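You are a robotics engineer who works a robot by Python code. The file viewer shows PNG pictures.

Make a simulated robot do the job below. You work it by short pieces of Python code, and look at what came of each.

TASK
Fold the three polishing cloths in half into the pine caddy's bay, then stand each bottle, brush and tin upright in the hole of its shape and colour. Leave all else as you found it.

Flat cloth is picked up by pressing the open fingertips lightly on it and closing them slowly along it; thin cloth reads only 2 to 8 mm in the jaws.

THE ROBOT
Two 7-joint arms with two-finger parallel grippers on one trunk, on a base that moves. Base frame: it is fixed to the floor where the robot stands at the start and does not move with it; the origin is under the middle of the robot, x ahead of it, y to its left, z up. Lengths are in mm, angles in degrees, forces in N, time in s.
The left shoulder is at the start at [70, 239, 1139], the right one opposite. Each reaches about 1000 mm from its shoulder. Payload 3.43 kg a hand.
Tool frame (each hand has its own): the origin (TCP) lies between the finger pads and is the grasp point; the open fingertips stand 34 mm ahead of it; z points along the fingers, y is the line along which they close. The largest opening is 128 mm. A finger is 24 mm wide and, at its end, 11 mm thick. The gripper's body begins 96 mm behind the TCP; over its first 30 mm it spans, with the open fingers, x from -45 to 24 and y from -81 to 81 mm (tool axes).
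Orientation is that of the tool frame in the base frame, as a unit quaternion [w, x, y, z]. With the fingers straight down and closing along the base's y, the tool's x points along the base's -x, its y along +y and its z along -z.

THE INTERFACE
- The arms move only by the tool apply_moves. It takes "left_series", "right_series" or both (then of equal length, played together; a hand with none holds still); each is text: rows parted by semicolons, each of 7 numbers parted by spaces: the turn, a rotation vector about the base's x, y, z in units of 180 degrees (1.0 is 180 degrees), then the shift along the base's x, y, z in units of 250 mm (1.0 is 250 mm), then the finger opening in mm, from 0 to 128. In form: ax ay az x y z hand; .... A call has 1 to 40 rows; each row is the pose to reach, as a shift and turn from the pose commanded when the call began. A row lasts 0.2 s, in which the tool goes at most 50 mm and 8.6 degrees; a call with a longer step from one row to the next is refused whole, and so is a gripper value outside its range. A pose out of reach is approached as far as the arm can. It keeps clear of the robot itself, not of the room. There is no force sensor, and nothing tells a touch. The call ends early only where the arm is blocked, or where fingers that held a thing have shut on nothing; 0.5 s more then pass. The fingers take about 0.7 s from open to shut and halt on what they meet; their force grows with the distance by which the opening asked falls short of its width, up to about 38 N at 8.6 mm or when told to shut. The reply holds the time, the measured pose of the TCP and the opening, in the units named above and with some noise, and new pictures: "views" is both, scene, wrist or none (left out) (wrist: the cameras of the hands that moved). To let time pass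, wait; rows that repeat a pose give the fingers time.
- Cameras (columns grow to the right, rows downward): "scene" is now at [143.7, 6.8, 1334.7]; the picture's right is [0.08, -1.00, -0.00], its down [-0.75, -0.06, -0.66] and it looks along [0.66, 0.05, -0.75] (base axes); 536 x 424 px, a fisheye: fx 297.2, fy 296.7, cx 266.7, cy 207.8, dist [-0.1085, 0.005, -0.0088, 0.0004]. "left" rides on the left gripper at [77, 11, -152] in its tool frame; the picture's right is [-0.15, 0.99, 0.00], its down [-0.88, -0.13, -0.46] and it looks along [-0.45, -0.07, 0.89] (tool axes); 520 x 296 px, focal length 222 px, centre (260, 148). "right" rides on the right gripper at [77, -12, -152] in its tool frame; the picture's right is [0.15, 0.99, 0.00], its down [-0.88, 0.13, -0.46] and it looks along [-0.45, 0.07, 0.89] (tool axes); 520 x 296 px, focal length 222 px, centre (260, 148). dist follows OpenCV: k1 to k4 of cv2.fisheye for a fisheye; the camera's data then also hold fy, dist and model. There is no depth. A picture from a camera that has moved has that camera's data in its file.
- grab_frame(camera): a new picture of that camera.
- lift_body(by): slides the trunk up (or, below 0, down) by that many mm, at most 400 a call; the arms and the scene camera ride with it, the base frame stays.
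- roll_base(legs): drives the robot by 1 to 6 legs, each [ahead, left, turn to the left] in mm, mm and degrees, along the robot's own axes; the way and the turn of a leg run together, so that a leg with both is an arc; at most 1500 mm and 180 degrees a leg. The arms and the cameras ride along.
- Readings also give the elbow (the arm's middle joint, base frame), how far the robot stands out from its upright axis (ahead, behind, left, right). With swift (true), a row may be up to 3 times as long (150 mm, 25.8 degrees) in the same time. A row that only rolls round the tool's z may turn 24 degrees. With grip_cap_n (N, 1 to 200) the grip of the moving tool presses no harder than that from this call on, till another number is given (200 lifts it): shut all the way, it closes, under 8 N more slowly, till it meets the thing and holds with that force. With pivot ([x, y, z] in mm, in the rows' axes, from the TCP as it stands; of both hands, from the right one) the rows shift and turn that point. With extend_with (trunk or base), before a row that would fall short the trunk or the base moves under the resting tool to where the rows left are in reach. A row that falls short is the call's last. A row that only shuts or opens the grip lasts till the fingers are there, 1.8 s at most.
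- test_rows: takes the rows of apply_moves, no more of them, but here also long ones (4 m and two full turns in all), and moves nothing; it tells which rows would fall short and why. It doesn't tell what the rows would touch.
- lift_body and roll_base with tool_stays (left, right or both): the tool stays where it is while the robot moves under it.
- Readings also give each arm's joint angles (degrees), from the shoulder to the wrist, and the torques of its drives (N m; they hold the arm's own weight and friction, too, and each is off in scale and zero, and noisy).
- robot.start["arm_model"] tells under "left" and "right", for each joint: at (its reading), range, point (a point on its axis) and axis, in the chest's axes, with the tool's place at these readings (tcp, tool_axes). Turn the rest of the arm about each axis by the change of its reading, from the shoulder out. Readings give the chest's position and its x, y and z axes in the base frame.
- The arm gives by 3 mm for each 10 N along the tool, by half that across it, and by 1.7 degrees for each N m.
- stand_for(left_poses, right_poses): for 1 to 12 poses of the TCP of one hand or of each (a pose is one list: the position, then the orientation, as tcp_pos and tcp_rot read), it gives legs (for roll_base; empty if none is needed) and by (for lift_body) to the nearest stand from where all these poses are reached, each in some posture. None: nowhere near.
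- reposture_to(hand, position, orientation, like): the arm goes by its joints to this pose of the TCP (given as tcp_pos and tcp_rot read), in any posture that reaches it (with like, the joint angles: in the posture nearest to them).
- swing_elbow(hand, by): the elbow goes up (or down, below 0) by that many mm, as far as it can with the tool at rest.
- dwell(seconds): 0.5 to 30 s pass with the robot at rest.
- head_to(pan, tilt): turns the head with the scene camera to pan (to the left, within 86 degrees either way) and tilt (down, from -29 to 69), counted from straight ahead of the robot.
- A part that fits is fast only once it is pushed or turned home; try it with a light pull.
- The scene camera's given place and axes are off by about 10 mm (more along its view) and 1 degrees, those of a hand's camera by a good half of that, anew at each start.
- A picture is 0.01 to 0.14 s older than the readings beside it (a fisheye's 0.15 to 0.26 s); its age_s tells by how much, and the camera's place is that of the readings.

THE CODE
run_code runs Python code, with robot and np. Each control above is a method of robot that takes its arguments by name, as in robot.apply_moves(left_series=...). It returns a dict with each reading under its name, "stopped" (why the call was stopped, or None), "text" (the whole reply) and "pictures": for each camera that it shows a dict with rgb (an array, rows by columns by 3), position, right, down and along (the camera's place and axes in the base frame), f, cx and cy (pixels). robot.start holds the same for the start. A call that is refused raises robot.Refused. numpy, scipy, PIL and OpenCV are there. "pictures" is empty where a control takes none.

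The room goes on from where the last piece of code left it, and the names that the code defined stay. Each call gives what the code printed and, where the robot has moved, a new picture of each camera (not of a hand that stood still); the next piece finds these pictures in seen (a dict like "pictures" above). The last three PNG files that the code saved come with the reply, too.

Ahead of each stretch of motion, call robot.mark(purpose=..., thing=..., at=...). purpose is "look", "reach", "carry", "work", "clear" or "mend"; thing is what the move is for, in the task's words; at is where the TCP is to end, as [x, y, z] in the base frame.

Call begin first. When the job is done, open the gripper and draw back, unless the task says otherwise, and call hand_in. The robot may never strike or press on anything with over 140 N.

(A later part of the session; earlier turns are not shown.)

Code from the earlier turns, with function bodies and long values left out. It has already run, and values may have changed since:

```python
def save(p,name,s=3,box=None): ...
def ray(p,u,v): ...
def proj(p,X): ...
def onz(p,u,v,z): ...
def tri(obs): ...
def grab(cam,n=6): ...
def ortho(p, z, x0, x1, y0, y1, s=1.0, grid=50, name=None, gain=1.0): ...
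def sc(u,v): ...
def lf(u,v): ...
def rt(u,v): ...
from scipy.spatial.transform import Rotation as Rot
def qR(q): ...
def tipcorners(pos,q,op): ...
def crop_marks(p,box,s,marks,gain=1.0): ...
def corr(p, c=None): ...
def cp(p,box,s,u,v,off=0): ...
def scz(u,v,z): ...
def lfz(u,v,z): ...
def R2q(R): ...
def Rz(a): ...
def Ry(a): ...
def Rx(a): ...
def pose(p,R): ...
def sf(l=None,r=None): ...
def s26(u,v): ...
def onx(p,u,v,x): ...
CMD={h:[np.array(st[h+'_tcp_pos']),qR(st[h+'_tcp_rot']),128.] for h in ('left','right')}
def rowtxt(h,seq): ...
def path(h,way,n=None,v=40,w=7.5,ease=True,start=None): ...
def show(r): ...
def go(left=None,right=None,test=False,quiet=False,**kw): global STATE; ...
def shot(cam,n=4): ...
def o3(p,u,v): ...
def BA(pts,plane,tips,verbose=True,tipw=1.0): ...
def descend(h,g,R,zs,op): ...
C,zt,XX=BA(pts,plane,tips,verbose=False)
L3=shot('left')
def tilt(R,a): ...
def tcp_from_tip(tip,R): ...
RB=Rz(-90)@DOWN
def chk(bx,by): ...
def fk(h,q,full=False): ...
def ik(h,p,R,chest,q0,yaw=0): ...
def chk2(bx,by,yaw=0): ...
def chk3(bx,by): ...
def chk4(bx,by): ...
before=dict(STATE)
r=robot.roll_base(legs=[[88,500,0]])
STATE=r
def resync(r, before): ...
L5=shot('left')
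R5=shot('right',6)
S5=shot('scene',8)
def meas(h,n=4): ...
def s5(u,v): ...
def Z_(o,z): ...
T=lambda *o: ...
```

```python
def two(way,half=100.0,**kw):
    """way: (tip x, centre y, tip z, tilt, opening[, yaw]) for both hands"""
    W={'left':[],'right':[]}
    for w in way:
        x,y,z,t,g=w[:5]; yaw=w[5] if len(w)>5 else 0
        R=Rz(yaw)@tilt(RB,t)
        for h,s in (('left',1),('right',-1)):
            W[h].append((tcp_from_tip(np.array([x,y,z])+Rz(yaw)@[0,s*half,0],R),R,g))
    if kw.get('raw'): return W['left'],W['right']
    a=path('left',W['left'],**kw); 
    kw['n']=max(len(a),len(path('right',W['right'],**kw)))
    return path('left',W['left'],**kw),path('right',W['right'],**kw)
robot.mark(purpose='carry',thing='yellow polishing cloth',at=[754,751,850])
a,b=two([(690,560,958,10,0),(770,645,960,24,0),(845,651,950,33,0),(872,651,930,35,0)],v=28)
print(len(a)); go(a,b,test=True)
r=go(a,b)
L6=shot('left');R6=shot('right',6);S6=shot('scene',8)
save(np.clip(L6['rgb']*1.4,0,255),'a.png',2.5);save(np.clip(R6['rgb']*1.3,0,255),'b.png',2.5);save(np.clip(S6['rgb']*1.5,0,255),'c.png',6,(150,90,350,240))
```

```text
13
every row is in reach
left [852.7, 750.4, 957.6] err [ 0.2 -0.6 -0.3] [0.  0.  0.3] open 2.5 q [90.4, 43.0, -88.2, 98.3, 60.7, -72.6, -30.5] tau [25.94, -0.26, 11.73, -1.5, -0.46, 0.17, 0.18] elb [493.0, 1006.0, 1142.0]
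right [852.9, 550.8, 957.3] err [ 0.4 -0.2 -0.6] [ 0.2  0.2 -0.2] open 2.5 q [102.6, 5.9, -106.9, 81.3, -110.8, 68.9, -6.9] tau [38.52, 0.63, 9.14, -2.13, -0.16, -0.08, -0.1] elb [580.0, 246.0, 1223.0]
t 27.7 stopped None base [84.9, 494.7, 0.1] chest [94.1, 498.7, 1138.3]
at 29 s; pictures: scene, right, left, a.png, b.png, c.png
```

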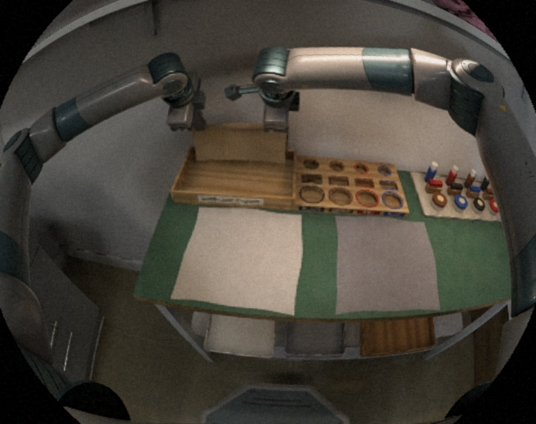

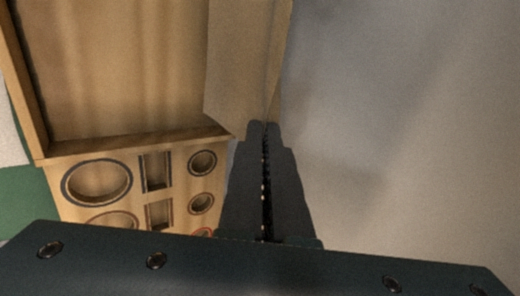

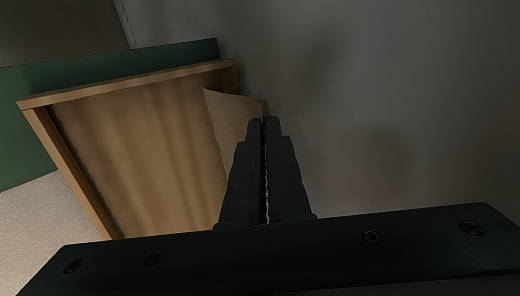

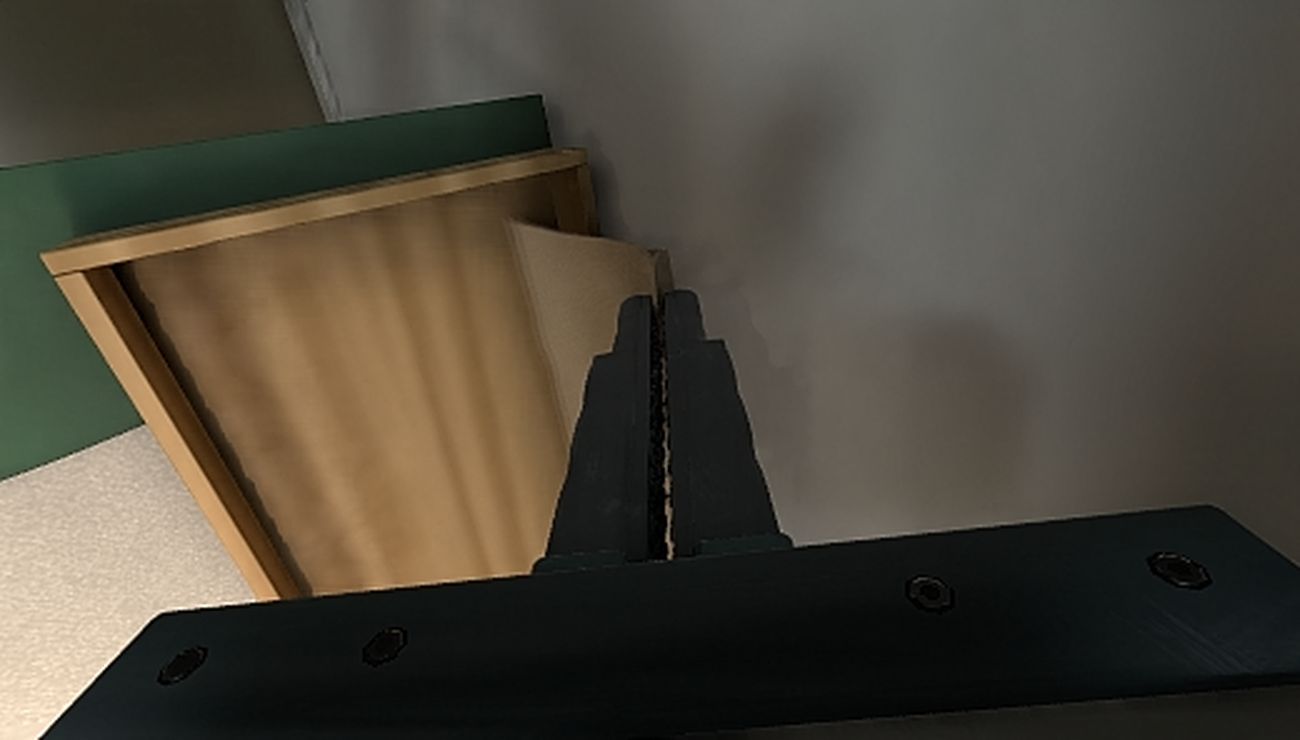

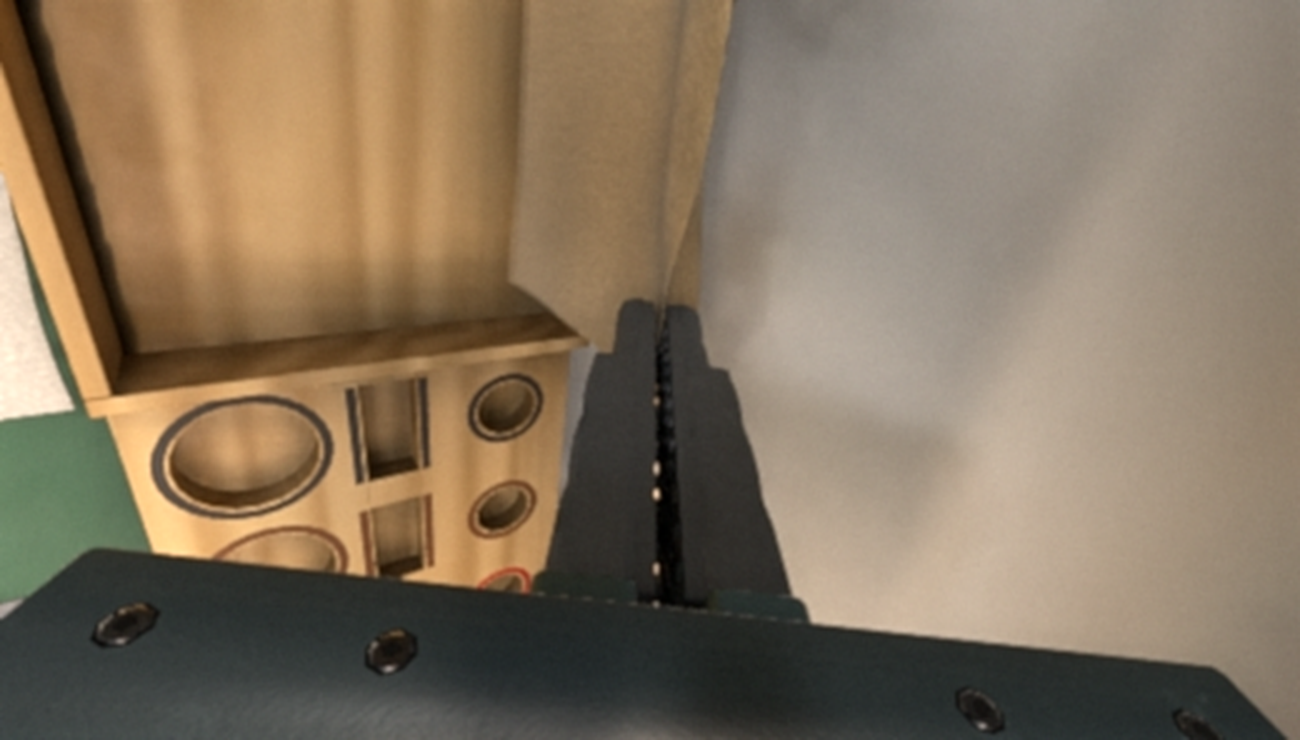

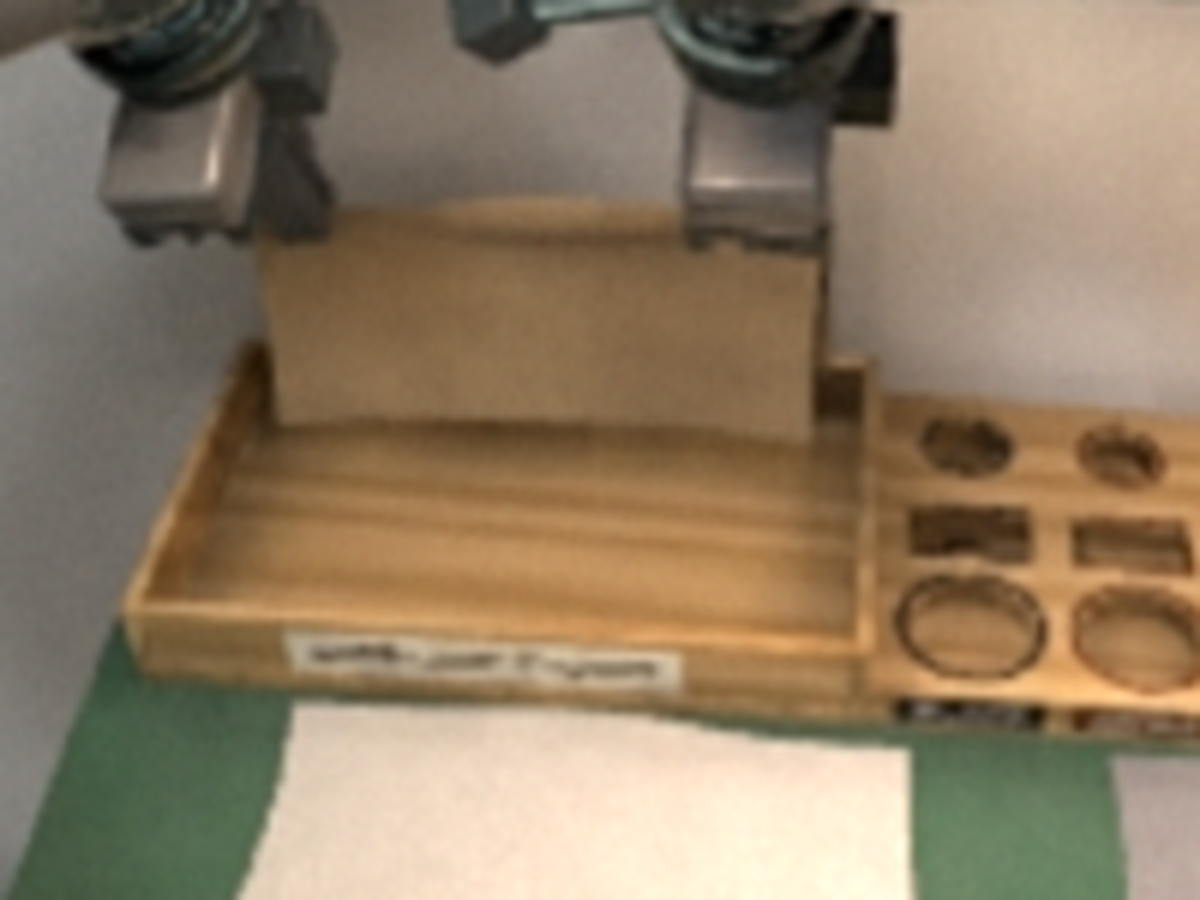

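```python
def o25(p,u,v): return (p,(u+.5)/2.5-.5,(v+.5)/2.5-.5)
def s6(u,v): return (S6,150+(u+.5)/6-.5,90+(v+.5)/6-.5)
print('cloth L',T(o25(L6,510,219),s6(279,425)))
print('cloth R',T(o25(R6,509,281),s6(809,444)))
print('near right inner top',T(o25(R6,111,397),o3(L5,931,413)))
print('far right outer top',T(o25(R6,590,346),o3(L5,1349,363)))
print('near right floor',T(o25(R6,126,355),o3(L5,928,385)))
print('far right floor',T(o25(R6,545,313),o3(L5,1287,331)))
print('near left outer top',T(o25(L6,40,253),s6(122,606)), Z_(o25(L6,40,253),835), Z_(o25(L6,84,270),835),Z_(o25(L6,580,164),835),Z_(o25(L6,112,266),806))
print('hole blk bottle',T(o3(L5,1226,437),o3(R5,1337,126),o25(R6,505,407)))
```

```text
cloth L (array([865.7, 779.7, 818.3]), [2.3, 2.3])
cloth R (array([865.9, 532.1, 817.3]), [0.9, 0.9])
near right inner top (array([719.6, 508.2, 839.7]), [0.3, 0.3])
far right outer top (array([903.2, 500.1, 839. ]), [0.5, 0.5])
near right floor (array([722.8, 512.8, 817.9]), [0.3, 0.3])
far right floor (array([882. , 515.6, 827.5]), [1.0, 1.0])
near left outer top (array([715.3, 806. , 843.9]), [0.1, 0.1]) [713.1 805.2 835. ] [720.2 797.8 835. ] [901.1 797.  835. ] [721.4 794.1 806. ]
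hole blk bottle (array([864.3, 461.8, 823. ]), [0.5, 0.2, 0.7])
at 29 s; pictures: none, as the robot has not moved
```

```python
a,b=two([(869,654,914,35,0),(846,654,886,33,0),(806,654,846,29,0),(778,654,825,26,0),(770,654,820,25,0)],v=14)
print(len(a)); r=go(a,b)
def look3(box=(150,90,350,240),s=6,gl=1.6,gr=1.3):
    L=shot('left');R=shot('right',6);S=shot('scene',8)
    save(np.clip(L['rgb']*gl,0,255),'a.png',2.5);save(np.clip(R['rgb']*gr,0,255),'b.png',2.5);save(np.clip(S['rgb']*1.5,0,255),'c.png',s,box)
    return L,R,S
L7,R7,S7=look3()
```

```text
12
left [755.6, 753.6, 851.0] err [-0.  -0.4  0.2] [-0.3  0.  -0.1] open 2.5 q [83.6, 48.1, -92.0, 110.0, 60.6, -73.8, -23.7] tau [22.44, 1.0, 11.34, -0.93, -0.22, 0.08, -0.05] elb [466.0, 1035.0, 1100.0]
right [756.1, 553.9, 851.0] err [ 0.5 -0.1  0.2] [-0.1  0.1 -0.1] open 2.5 q [96.7, 6.8, -109.8, 92.9, -110.6, 70.3, 3.2] tau [36.49, -0.37, 9.49, -1.0, 0.11, 0.12, -0.07] elb [587.0, 239.0, 1175.0]
t 31.9 stopped None base [84.9, 494.7, 0.1] chest [93.8, 498.9, 1135.8]
at 32 s; pictures: scene, right, left, a.png, b.png, c.png
```

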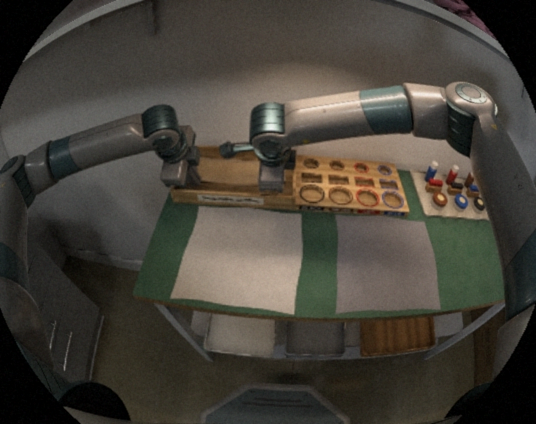

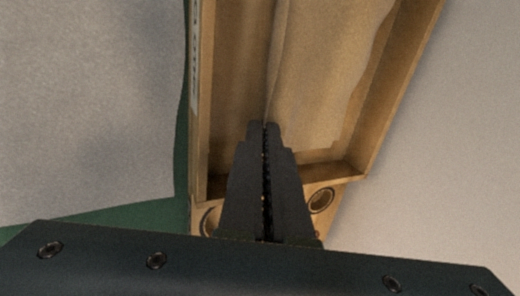

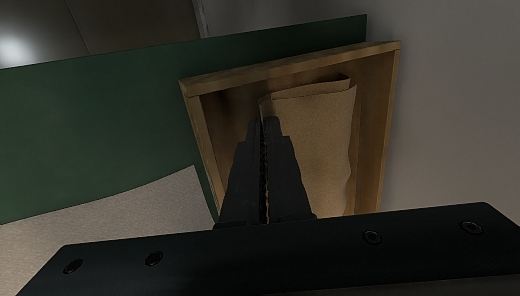

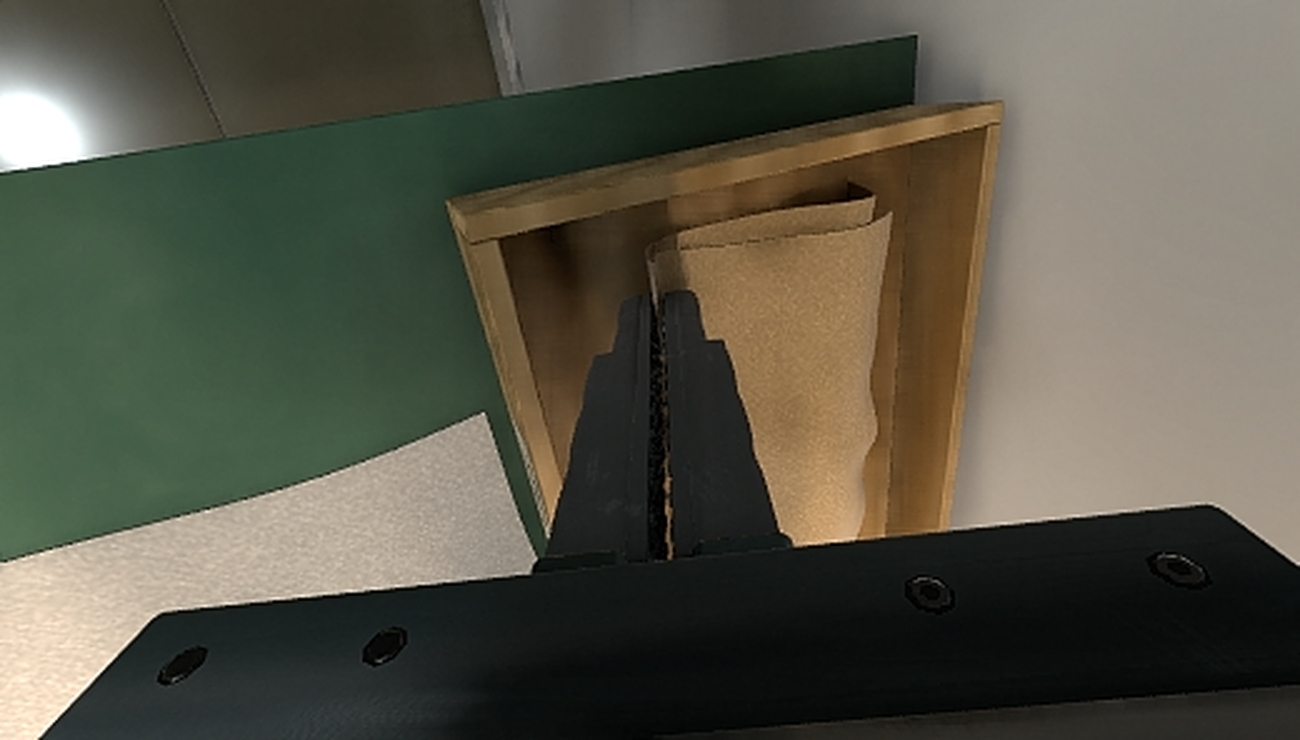

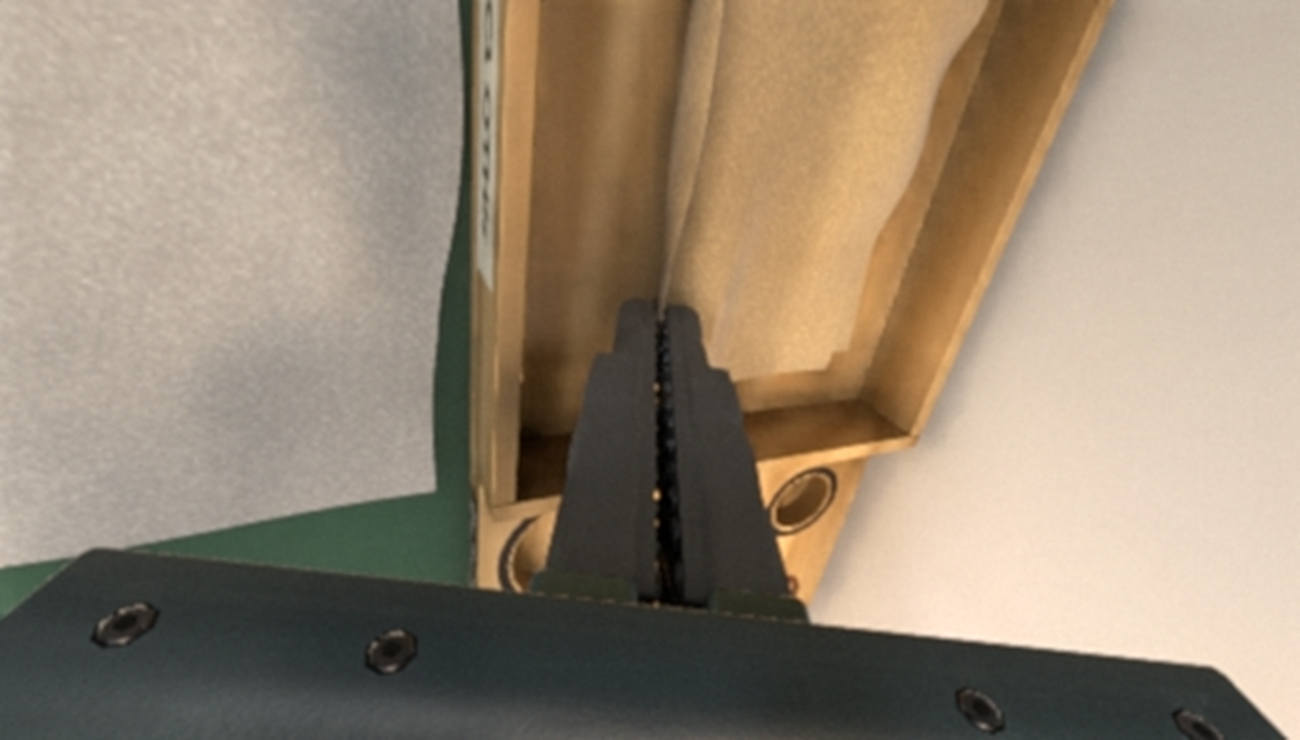

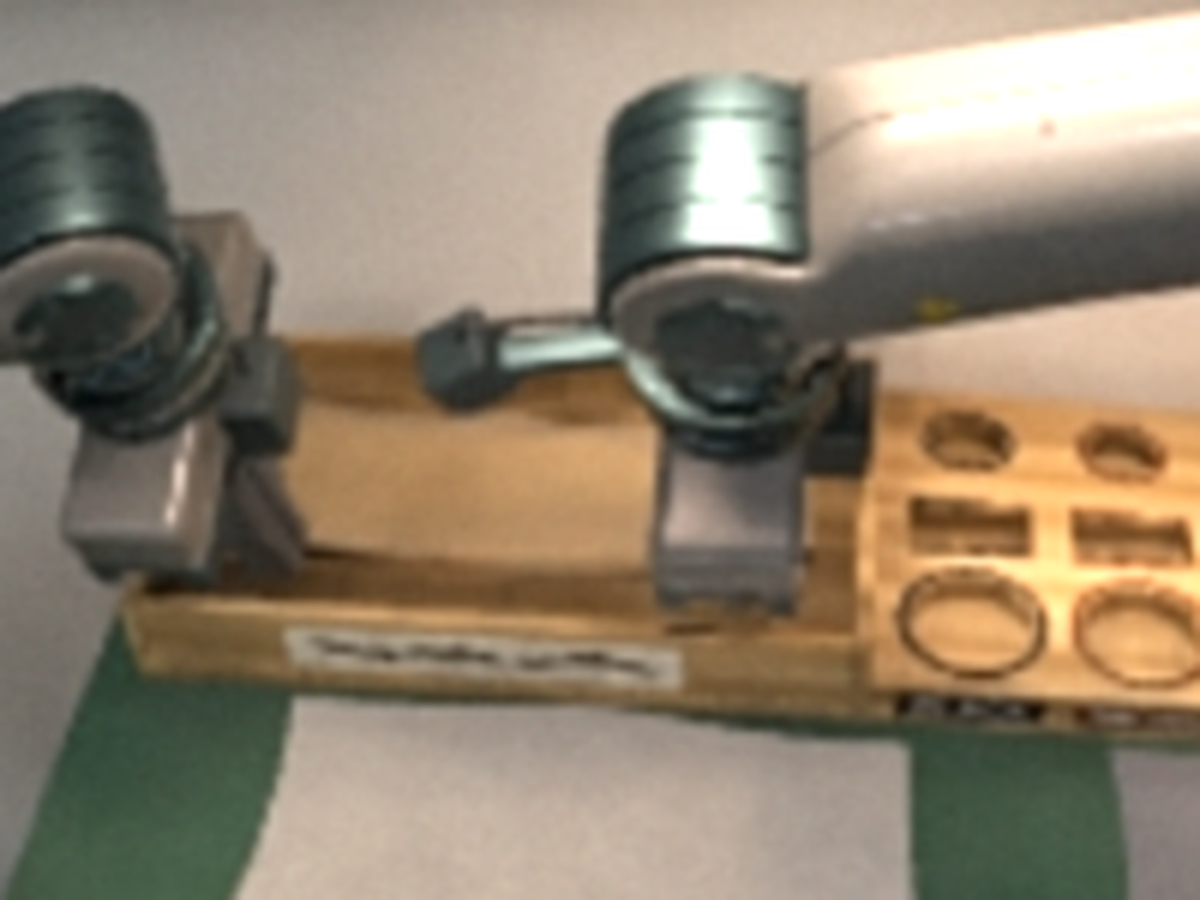

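```python
def gam(p,g=0.6,k=1.0): return np.clip(255*(np.clip(p['rgb']*k,0,255)/255)**g,0,255)
save(np.clip(L7['rgb']*2.2,0,255),'a.png',9,(240,55,400,165))
save(np.clip(R7['rgb']*1.3,0,255),'b.png',7,(240,0,440,180))
for o in [o25(L7,848,183),o25(L7,874,194),o25(L7,892,212),o25(L7,911,146),o25(L7,876,430),o25(R7,826,369),o25(R7,848,350),o25(R7,861,399),o25(R7,985,0),o25(R7,925,130)]:
    print(Z_(o,807),Z_(o,815))
```

```text
[864.6 781.4 807. ] [857.3 783.5 815. ]
[878.4 774.3 807. ] [870.5 776.7 815. ]
[888.8 764.7 807. ] [880.5 767.5 815. ]
[897.3 789.7 807. ] [888.6 791.4 815. ]
[885.7 653.7 807. ] [877.5 661.5 815. ]
[869.  525.6 807. ] [860.3 530.6 815. ]
[878.8 534.7 807. ] [869.6 539.2 815. ]
[899.1 506.3 807. ] [888.9 512.2 815. ]
[887.4 672.  807. ] [877.8 669.9 815. ]
[879.9 628.5 807. ] [870.6 628.5 815. ]
at 32 s; pictures: a.png, b.png
```

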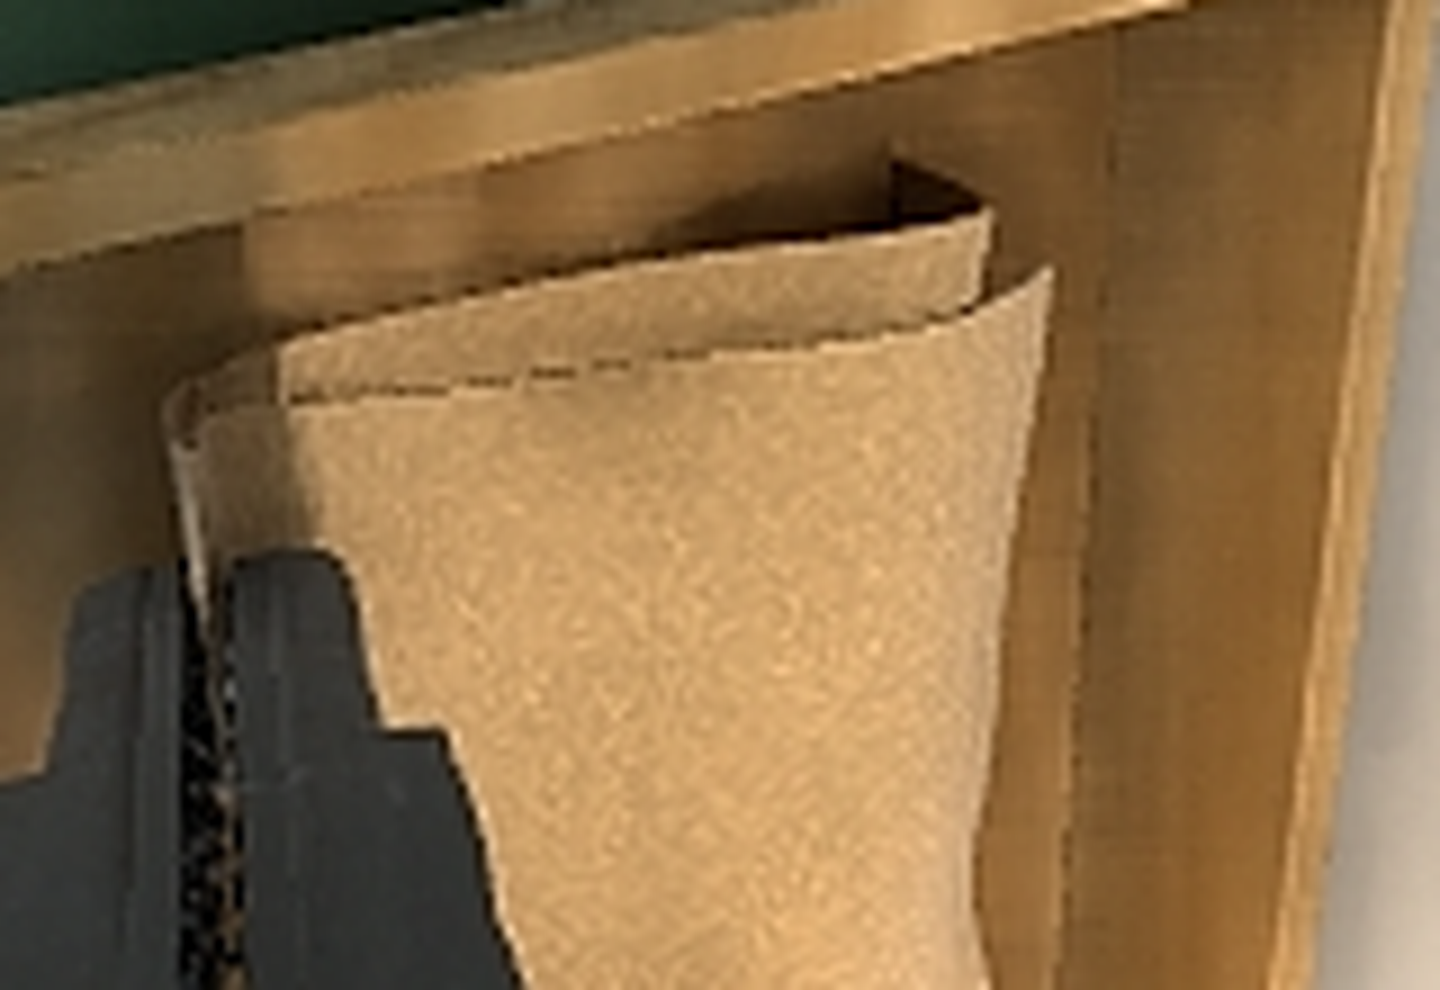

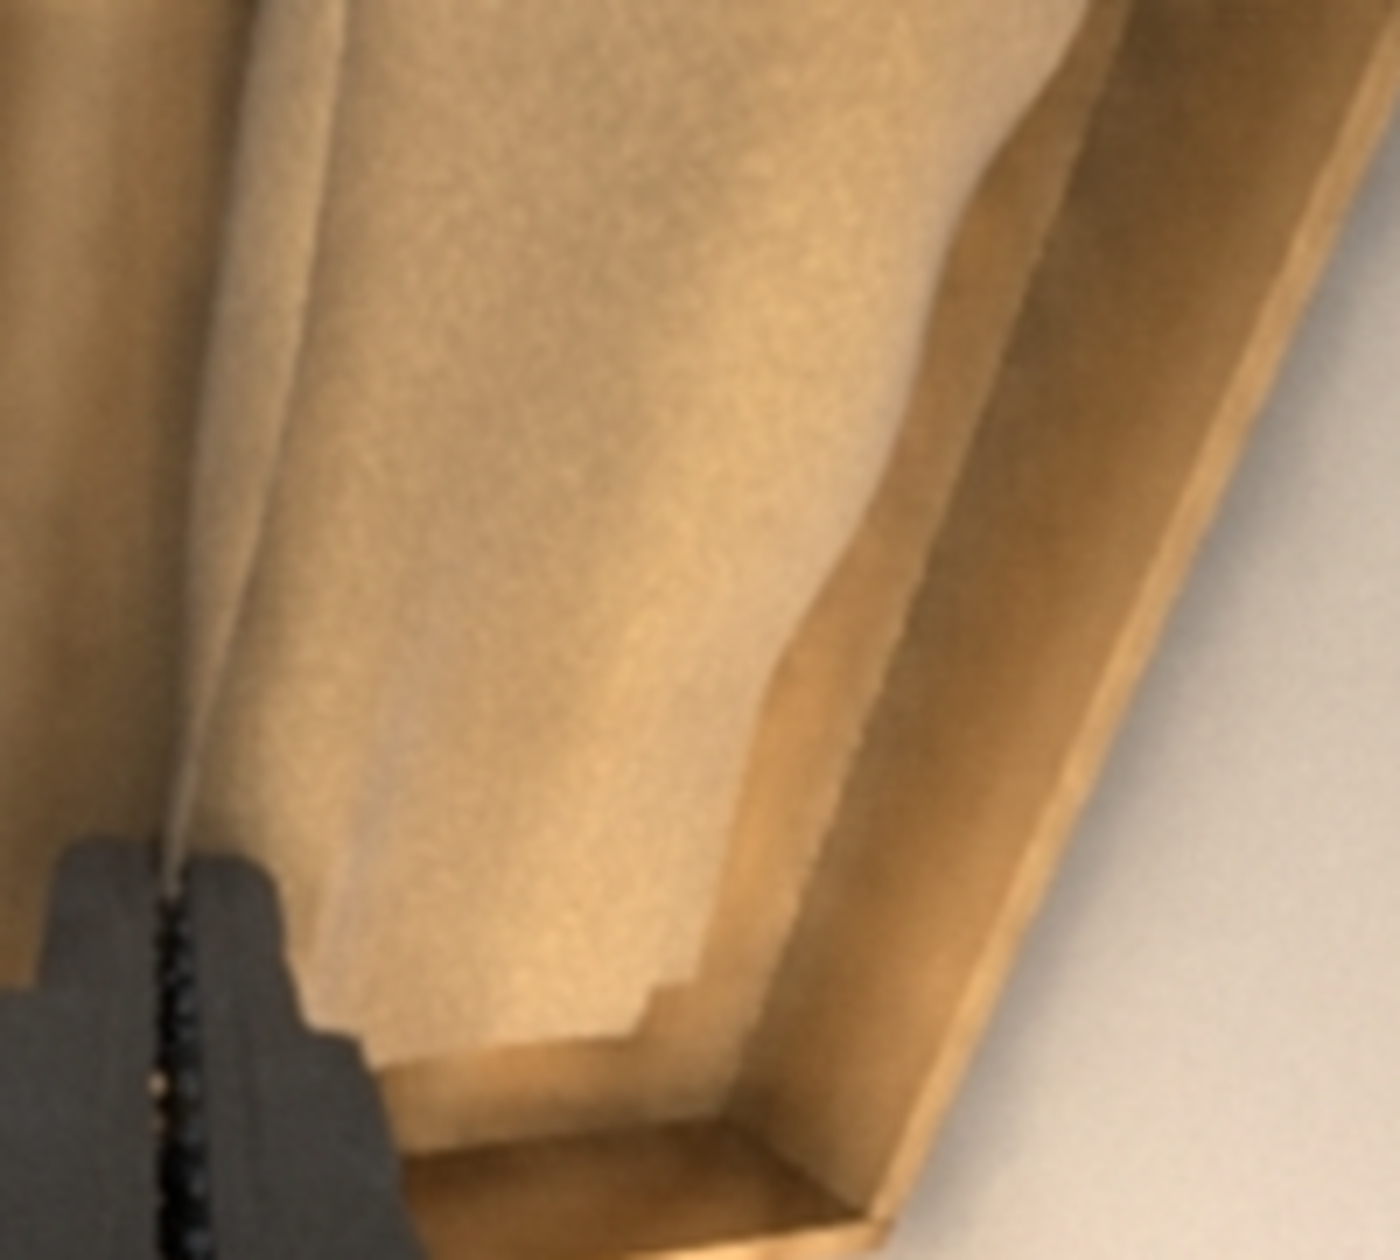

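```python
def intool(p,u,v,xt):
    o,d=ray(corr(p),u,v); o=p['R'].T@(o-p['tcp']); d=p['R'].T@d
    return (o+d*(xt-o[0])/d[0]).round(1)
for u,v in [(742,375),(737,420),(713,428),(700,480),(680,580),(655,665),(838,365),(846,408),(868,409),(900,530),(933,640)]: print(intool(L3,*o3(L3,u,v)[1:],12),end=' ')
print()
a,b=two([(753,654,818,14,0)],n=4)
r=go(a,b)
L8,R8,S8=look3()
save(np.clip(L8['rgb']*2.2,0,255),'c.png',7,(240,55,420,185))
```

```text
[ 12.  -12.   18.5] [ 12.  -11.6  -9.8] [ 12.  -16.8 -12.5] [ 12.  -17.1 -35.5] [ 12.  -16.7 -65.8] [ 12.  -17.6 -82.9] [12.  13.3 16.5] [ 12.   13.1 -10.8] [ 12.   17.7 -12.8] [ 12.   17.5 -59.4] [ 12.   17.9 -83.5] 
left [744.2, 753.1, 851.4] err [-0.6 -0.9  0.4] [ 0.1 -0.1 -0.2] open 2.5 q [85.3, 45.6, -91.4, 104.2, 73.1, -79.0, -30.0] tau [24.51, 0.74, 11.52, -1.15, 0.06, 0.08, 0.1] elb [479.0, 1021.0, 1109.0]
right [744.3, 553.5, 851.6] err [-0.5 -0.5  0.6] [ 0.3  0.1 -0.1] open 2.7 q [95.6, 6.9, -106.4, 87.2, -98.0, 72.2, -7.0] tau [36.78, -0.58, 9.62, -1.3, 0.28, 0.07, -0.09] elb [587.0, 239.0, 1169.0]
t 33.3 stopped None base [84.9, 494.7, 0.1] chest [93.9, 498.8, 1135.8]
at 33 s; pictures: scene, right, left, a.png, b.png, c.png
```

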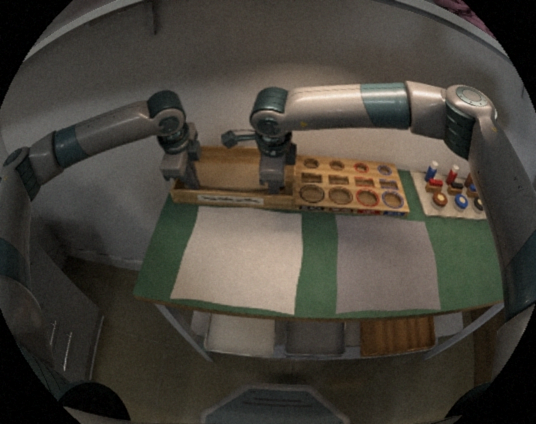

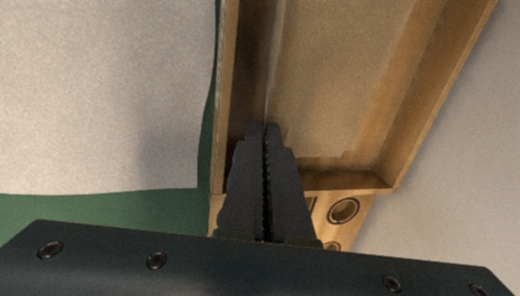

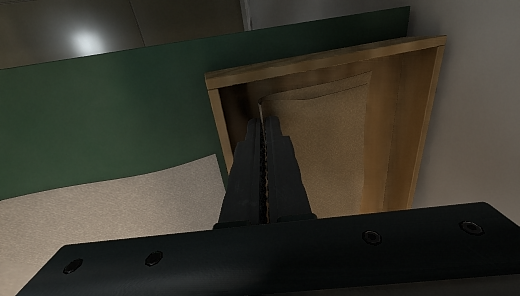

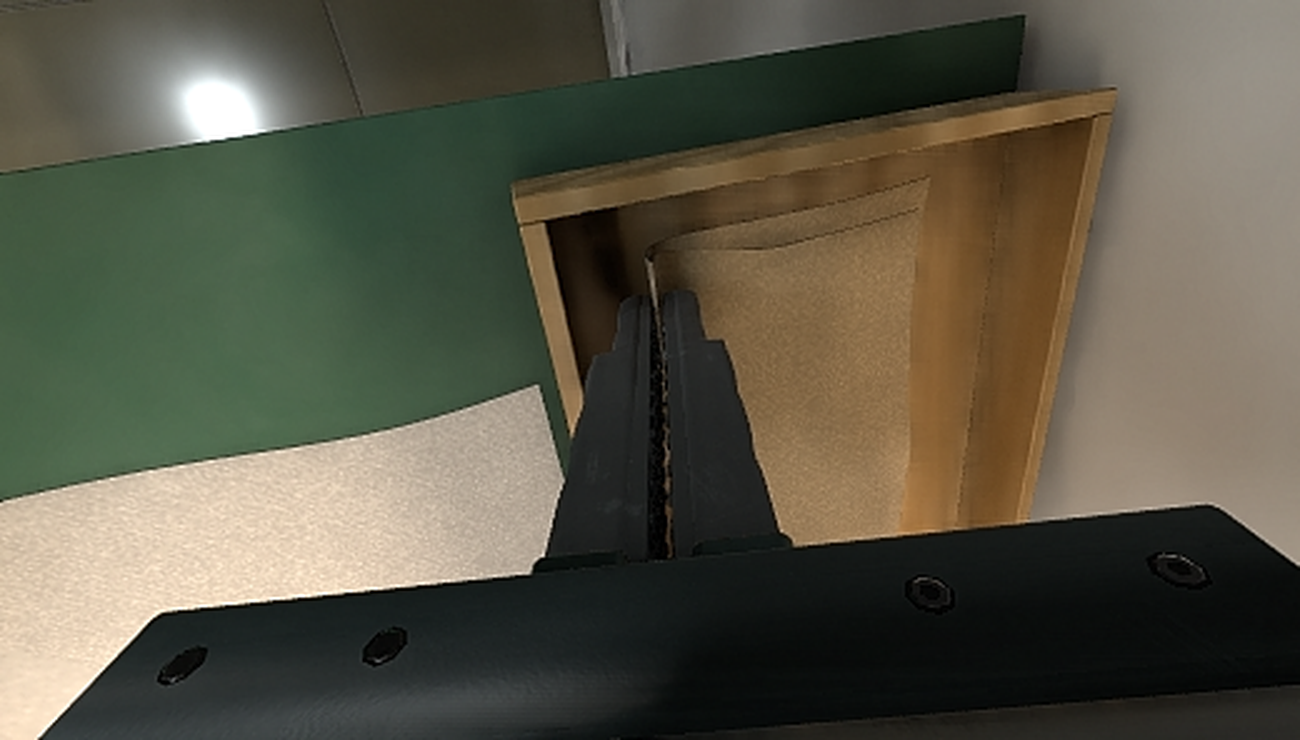

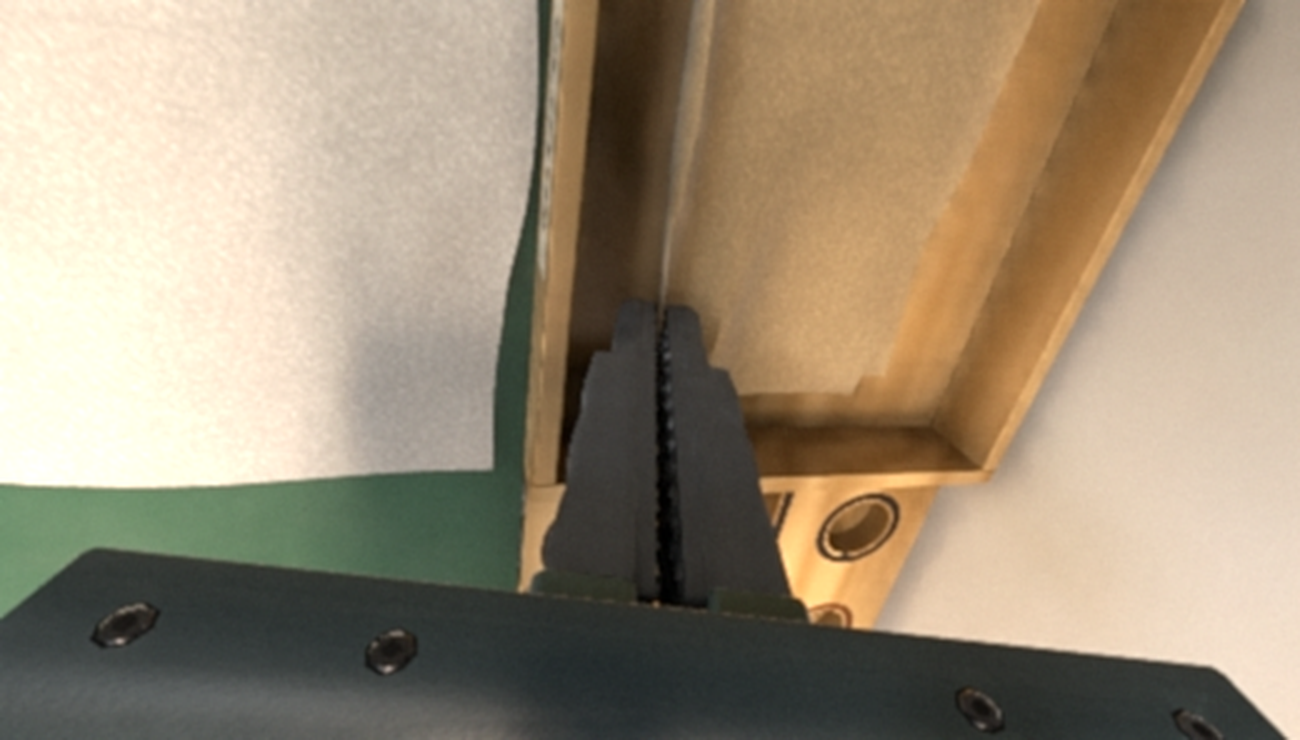

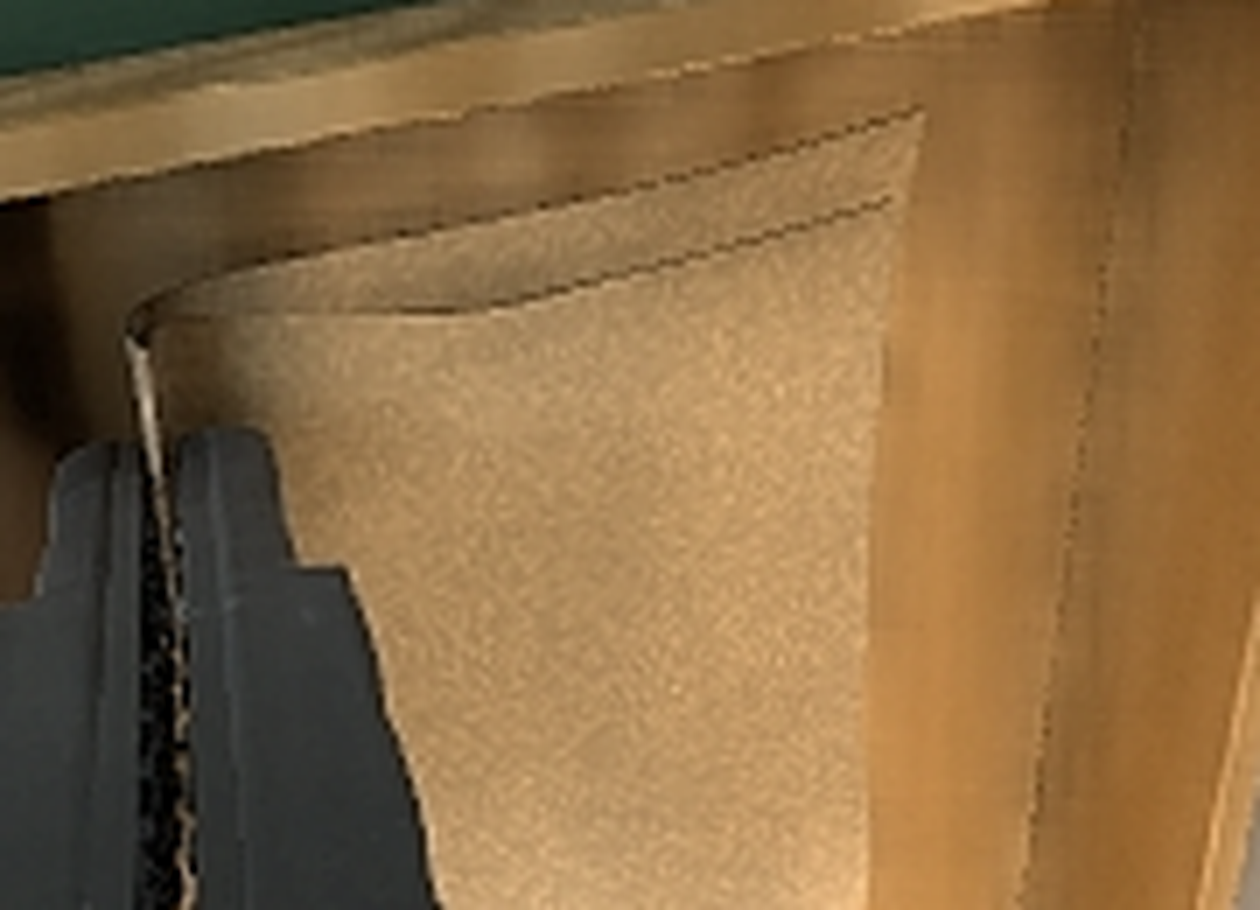

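```python
robot.mark(purpose='clear',thing='yellow polishing cloth',at=[738,754,905])
a,b=two([(753,654,818,14,22)],raw=True)
r=go(a,b,quiet=True)
a,b=two([(750,654,845,14,24),(738,652,872,13,30)],v=22,ease=False)
r=go(a,b,quiet=True)
L9=shot('left',3);R9=shot('right',4)
save(np.clip(L9['rgb']*2,0,255),'a.png',2.5);save(np.clip(R9['rgb']*1.3,0,255),'b.png',2.5)
```

```text
at 35 s; pictures: scene, right, left, a.png, b.png
```

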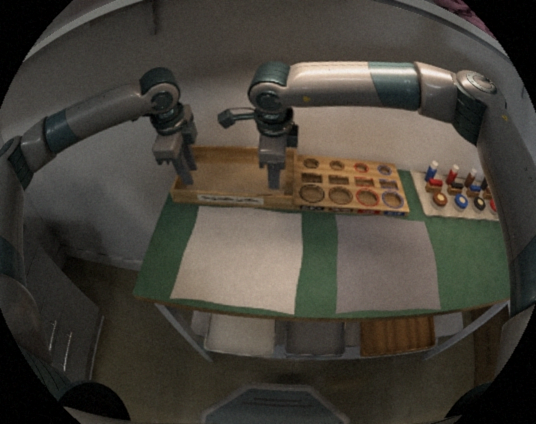

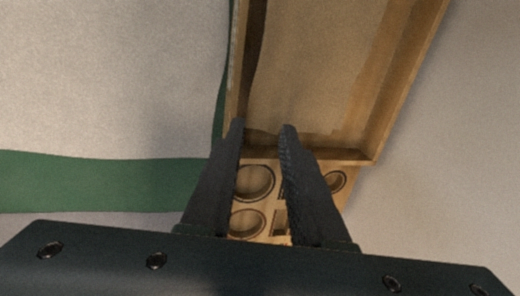

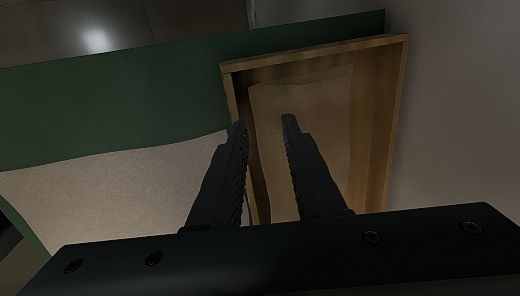

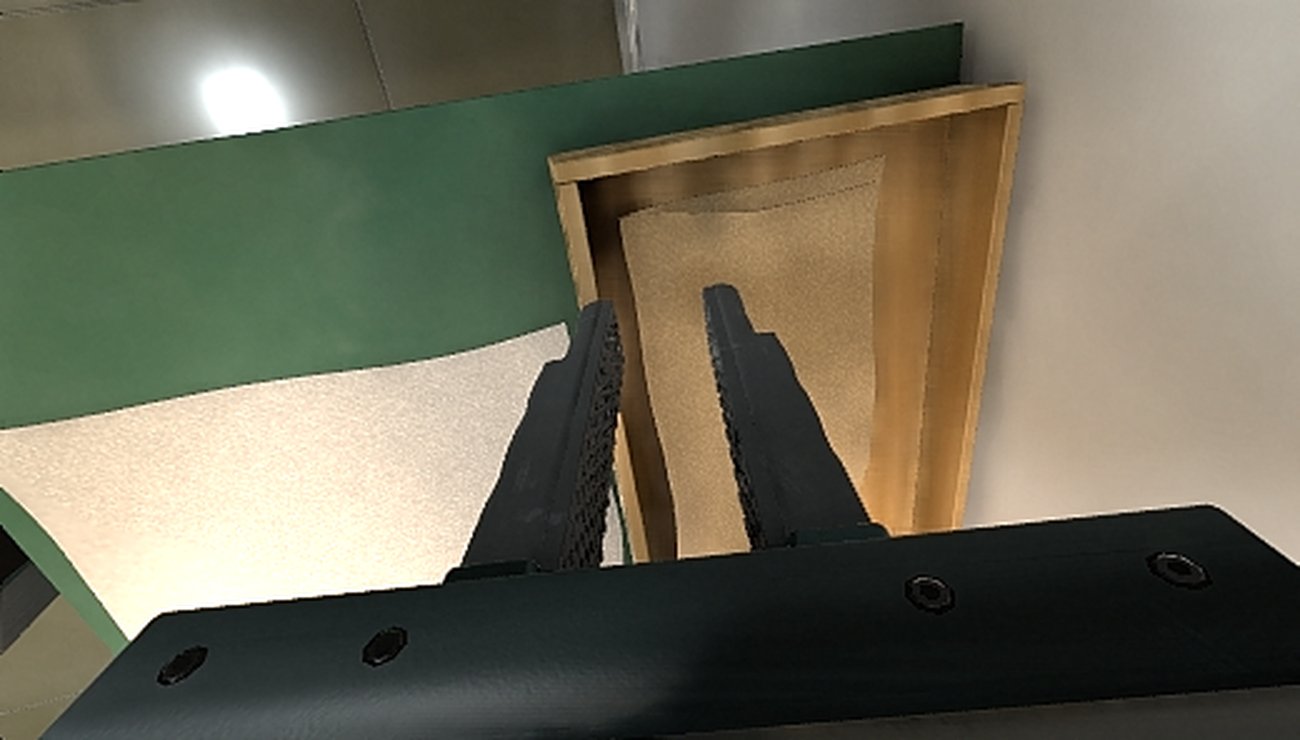

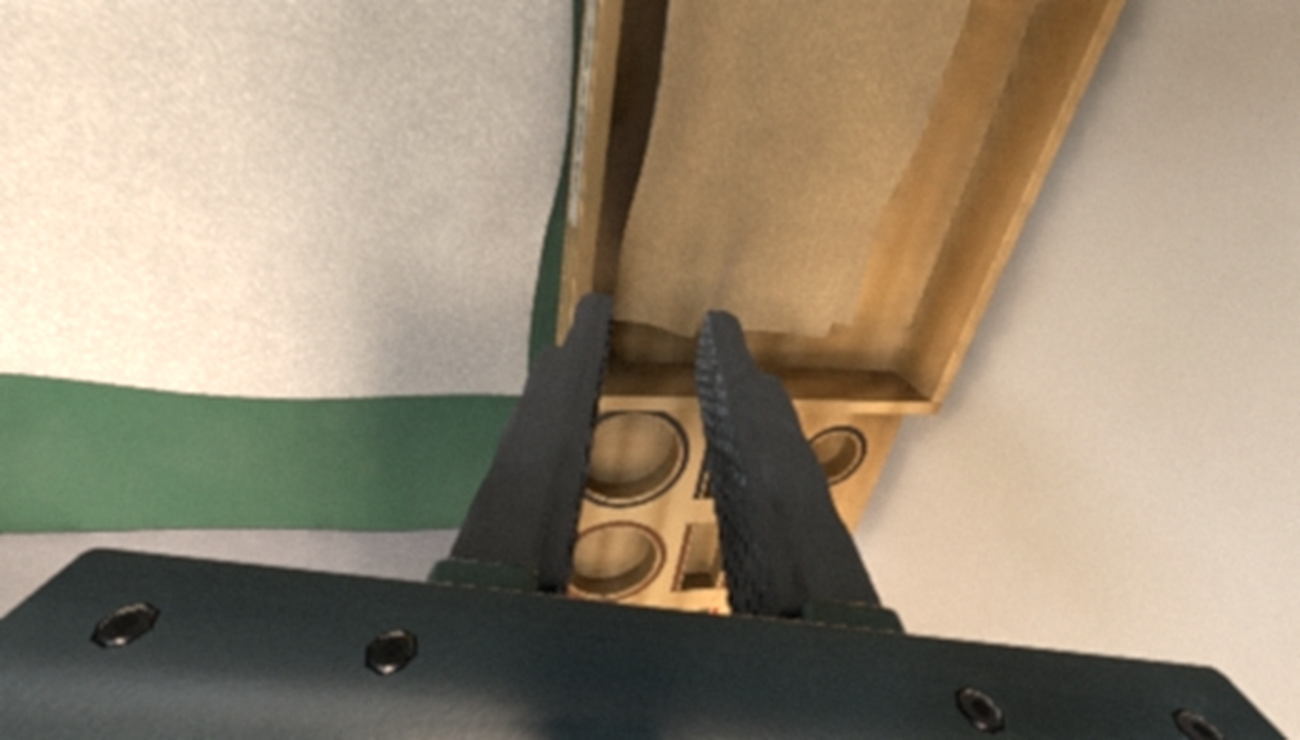

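```python
S9=shot('scene',10)
im=ortho(corr(S9),802,420,740,120,780,2,name='a.png',gain=1.5).astype(float)
gr_=im[...,1]-(im[...,0]+im[...,2])/2   # greenness
gr_=gr_/np.maximum(im.mean(2),1)
def edge_x(y,x0,x1):
    c=int((780-y)*2); xs=740-np.arange(im.shape[0])/2; g=gr_[:,c-4:c+5].mean(1)
    sel=np.where((xs>=min(x0,x1))&(xs<=max(x0,x1)))[0]
    if x1>x0: sel=sel[::-1]
    mx=g[sel].max(); k=np.argmax(g[sel]>mx*0.45); return xs[sel[k]],round(mx,2)
def edge_y(x,y0,y1):
    rr=int((740-x)*2); ys=780-np.arange(im.shape[1])/2; g=gr_[rr-4:rr+5].mean(0)
    sel=np.where((ys>=min(y0,y1))&(ys<=max(y0,y1)))[0]
    if y1>y0: sel=sel[::-1]
    mx=g[sel].max(); k=np.argmax(g[sel]>mx*0.45); return ys[sel[k]]
for y in (730,712,660,612,560,512,497, 400,384,284,184,170): print(y,edge_x(y,480,435),edge_x(y,680,712))
for x in (470,520,577,630,690): print(x,edge_y(x,700,770),edge_y(x,530,460),edge_y(x,380,440),edge_y(x,200,130))
```

```text
730 (np.float64(454.0), np.float64(0.27)) (np.float64(706.0), np.float64(0.13))
712 (np.float64(457.0), np.float64(0.31)) (np.float64(707.0), np.float64(0.14))
660 (np.float64(458.0), np.float64(0.27)) (np.float64(708.5), np.float64(0.12))
612 (np.float64(455.0), np.float64(0.26)) (np.float64(709.5), np.float64(0.01))
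560 (np.float64(455.5), np.float64(0.27)) (np.float64(705.5), np.float64(0.15))
512 (np.float64(449.5), np.float64(0.24)) (np.float64(702.0), np.float64(0.21))
497 (np.float64(447.5), np.float64(0.17)) (np.float64(702.5), np.float64(0.23))
400 (np.float64(452.5), np.float64(0.24)) (np.float64(704.0), np.float64(0.12))
384 (np.float64(455.0), np.float64(0.25)) (np.float64(704.0), np.float64(0.12))
284 (np.float64(454.0), np.float64(0.26)) (np.float64(710.5), np.float64(0.02))
184 (np.float64(448.0), np.float64(0.23)) (np.float64(700.5), np.float64(0.27))
170 (np.float64(447.0), np.float64(0.22)) (np.float64(700.5), np.float64(0.27))
470 742.5 492.0 413.0 163.0
520 740.0 489.0 411.0 159.5
577 739.0 482.0 409.0 152.5
630 734.5 482.0 404.0 153.0
690 735.0 484.0 406.0 155.0
at 35 s; pictures: a.png
```

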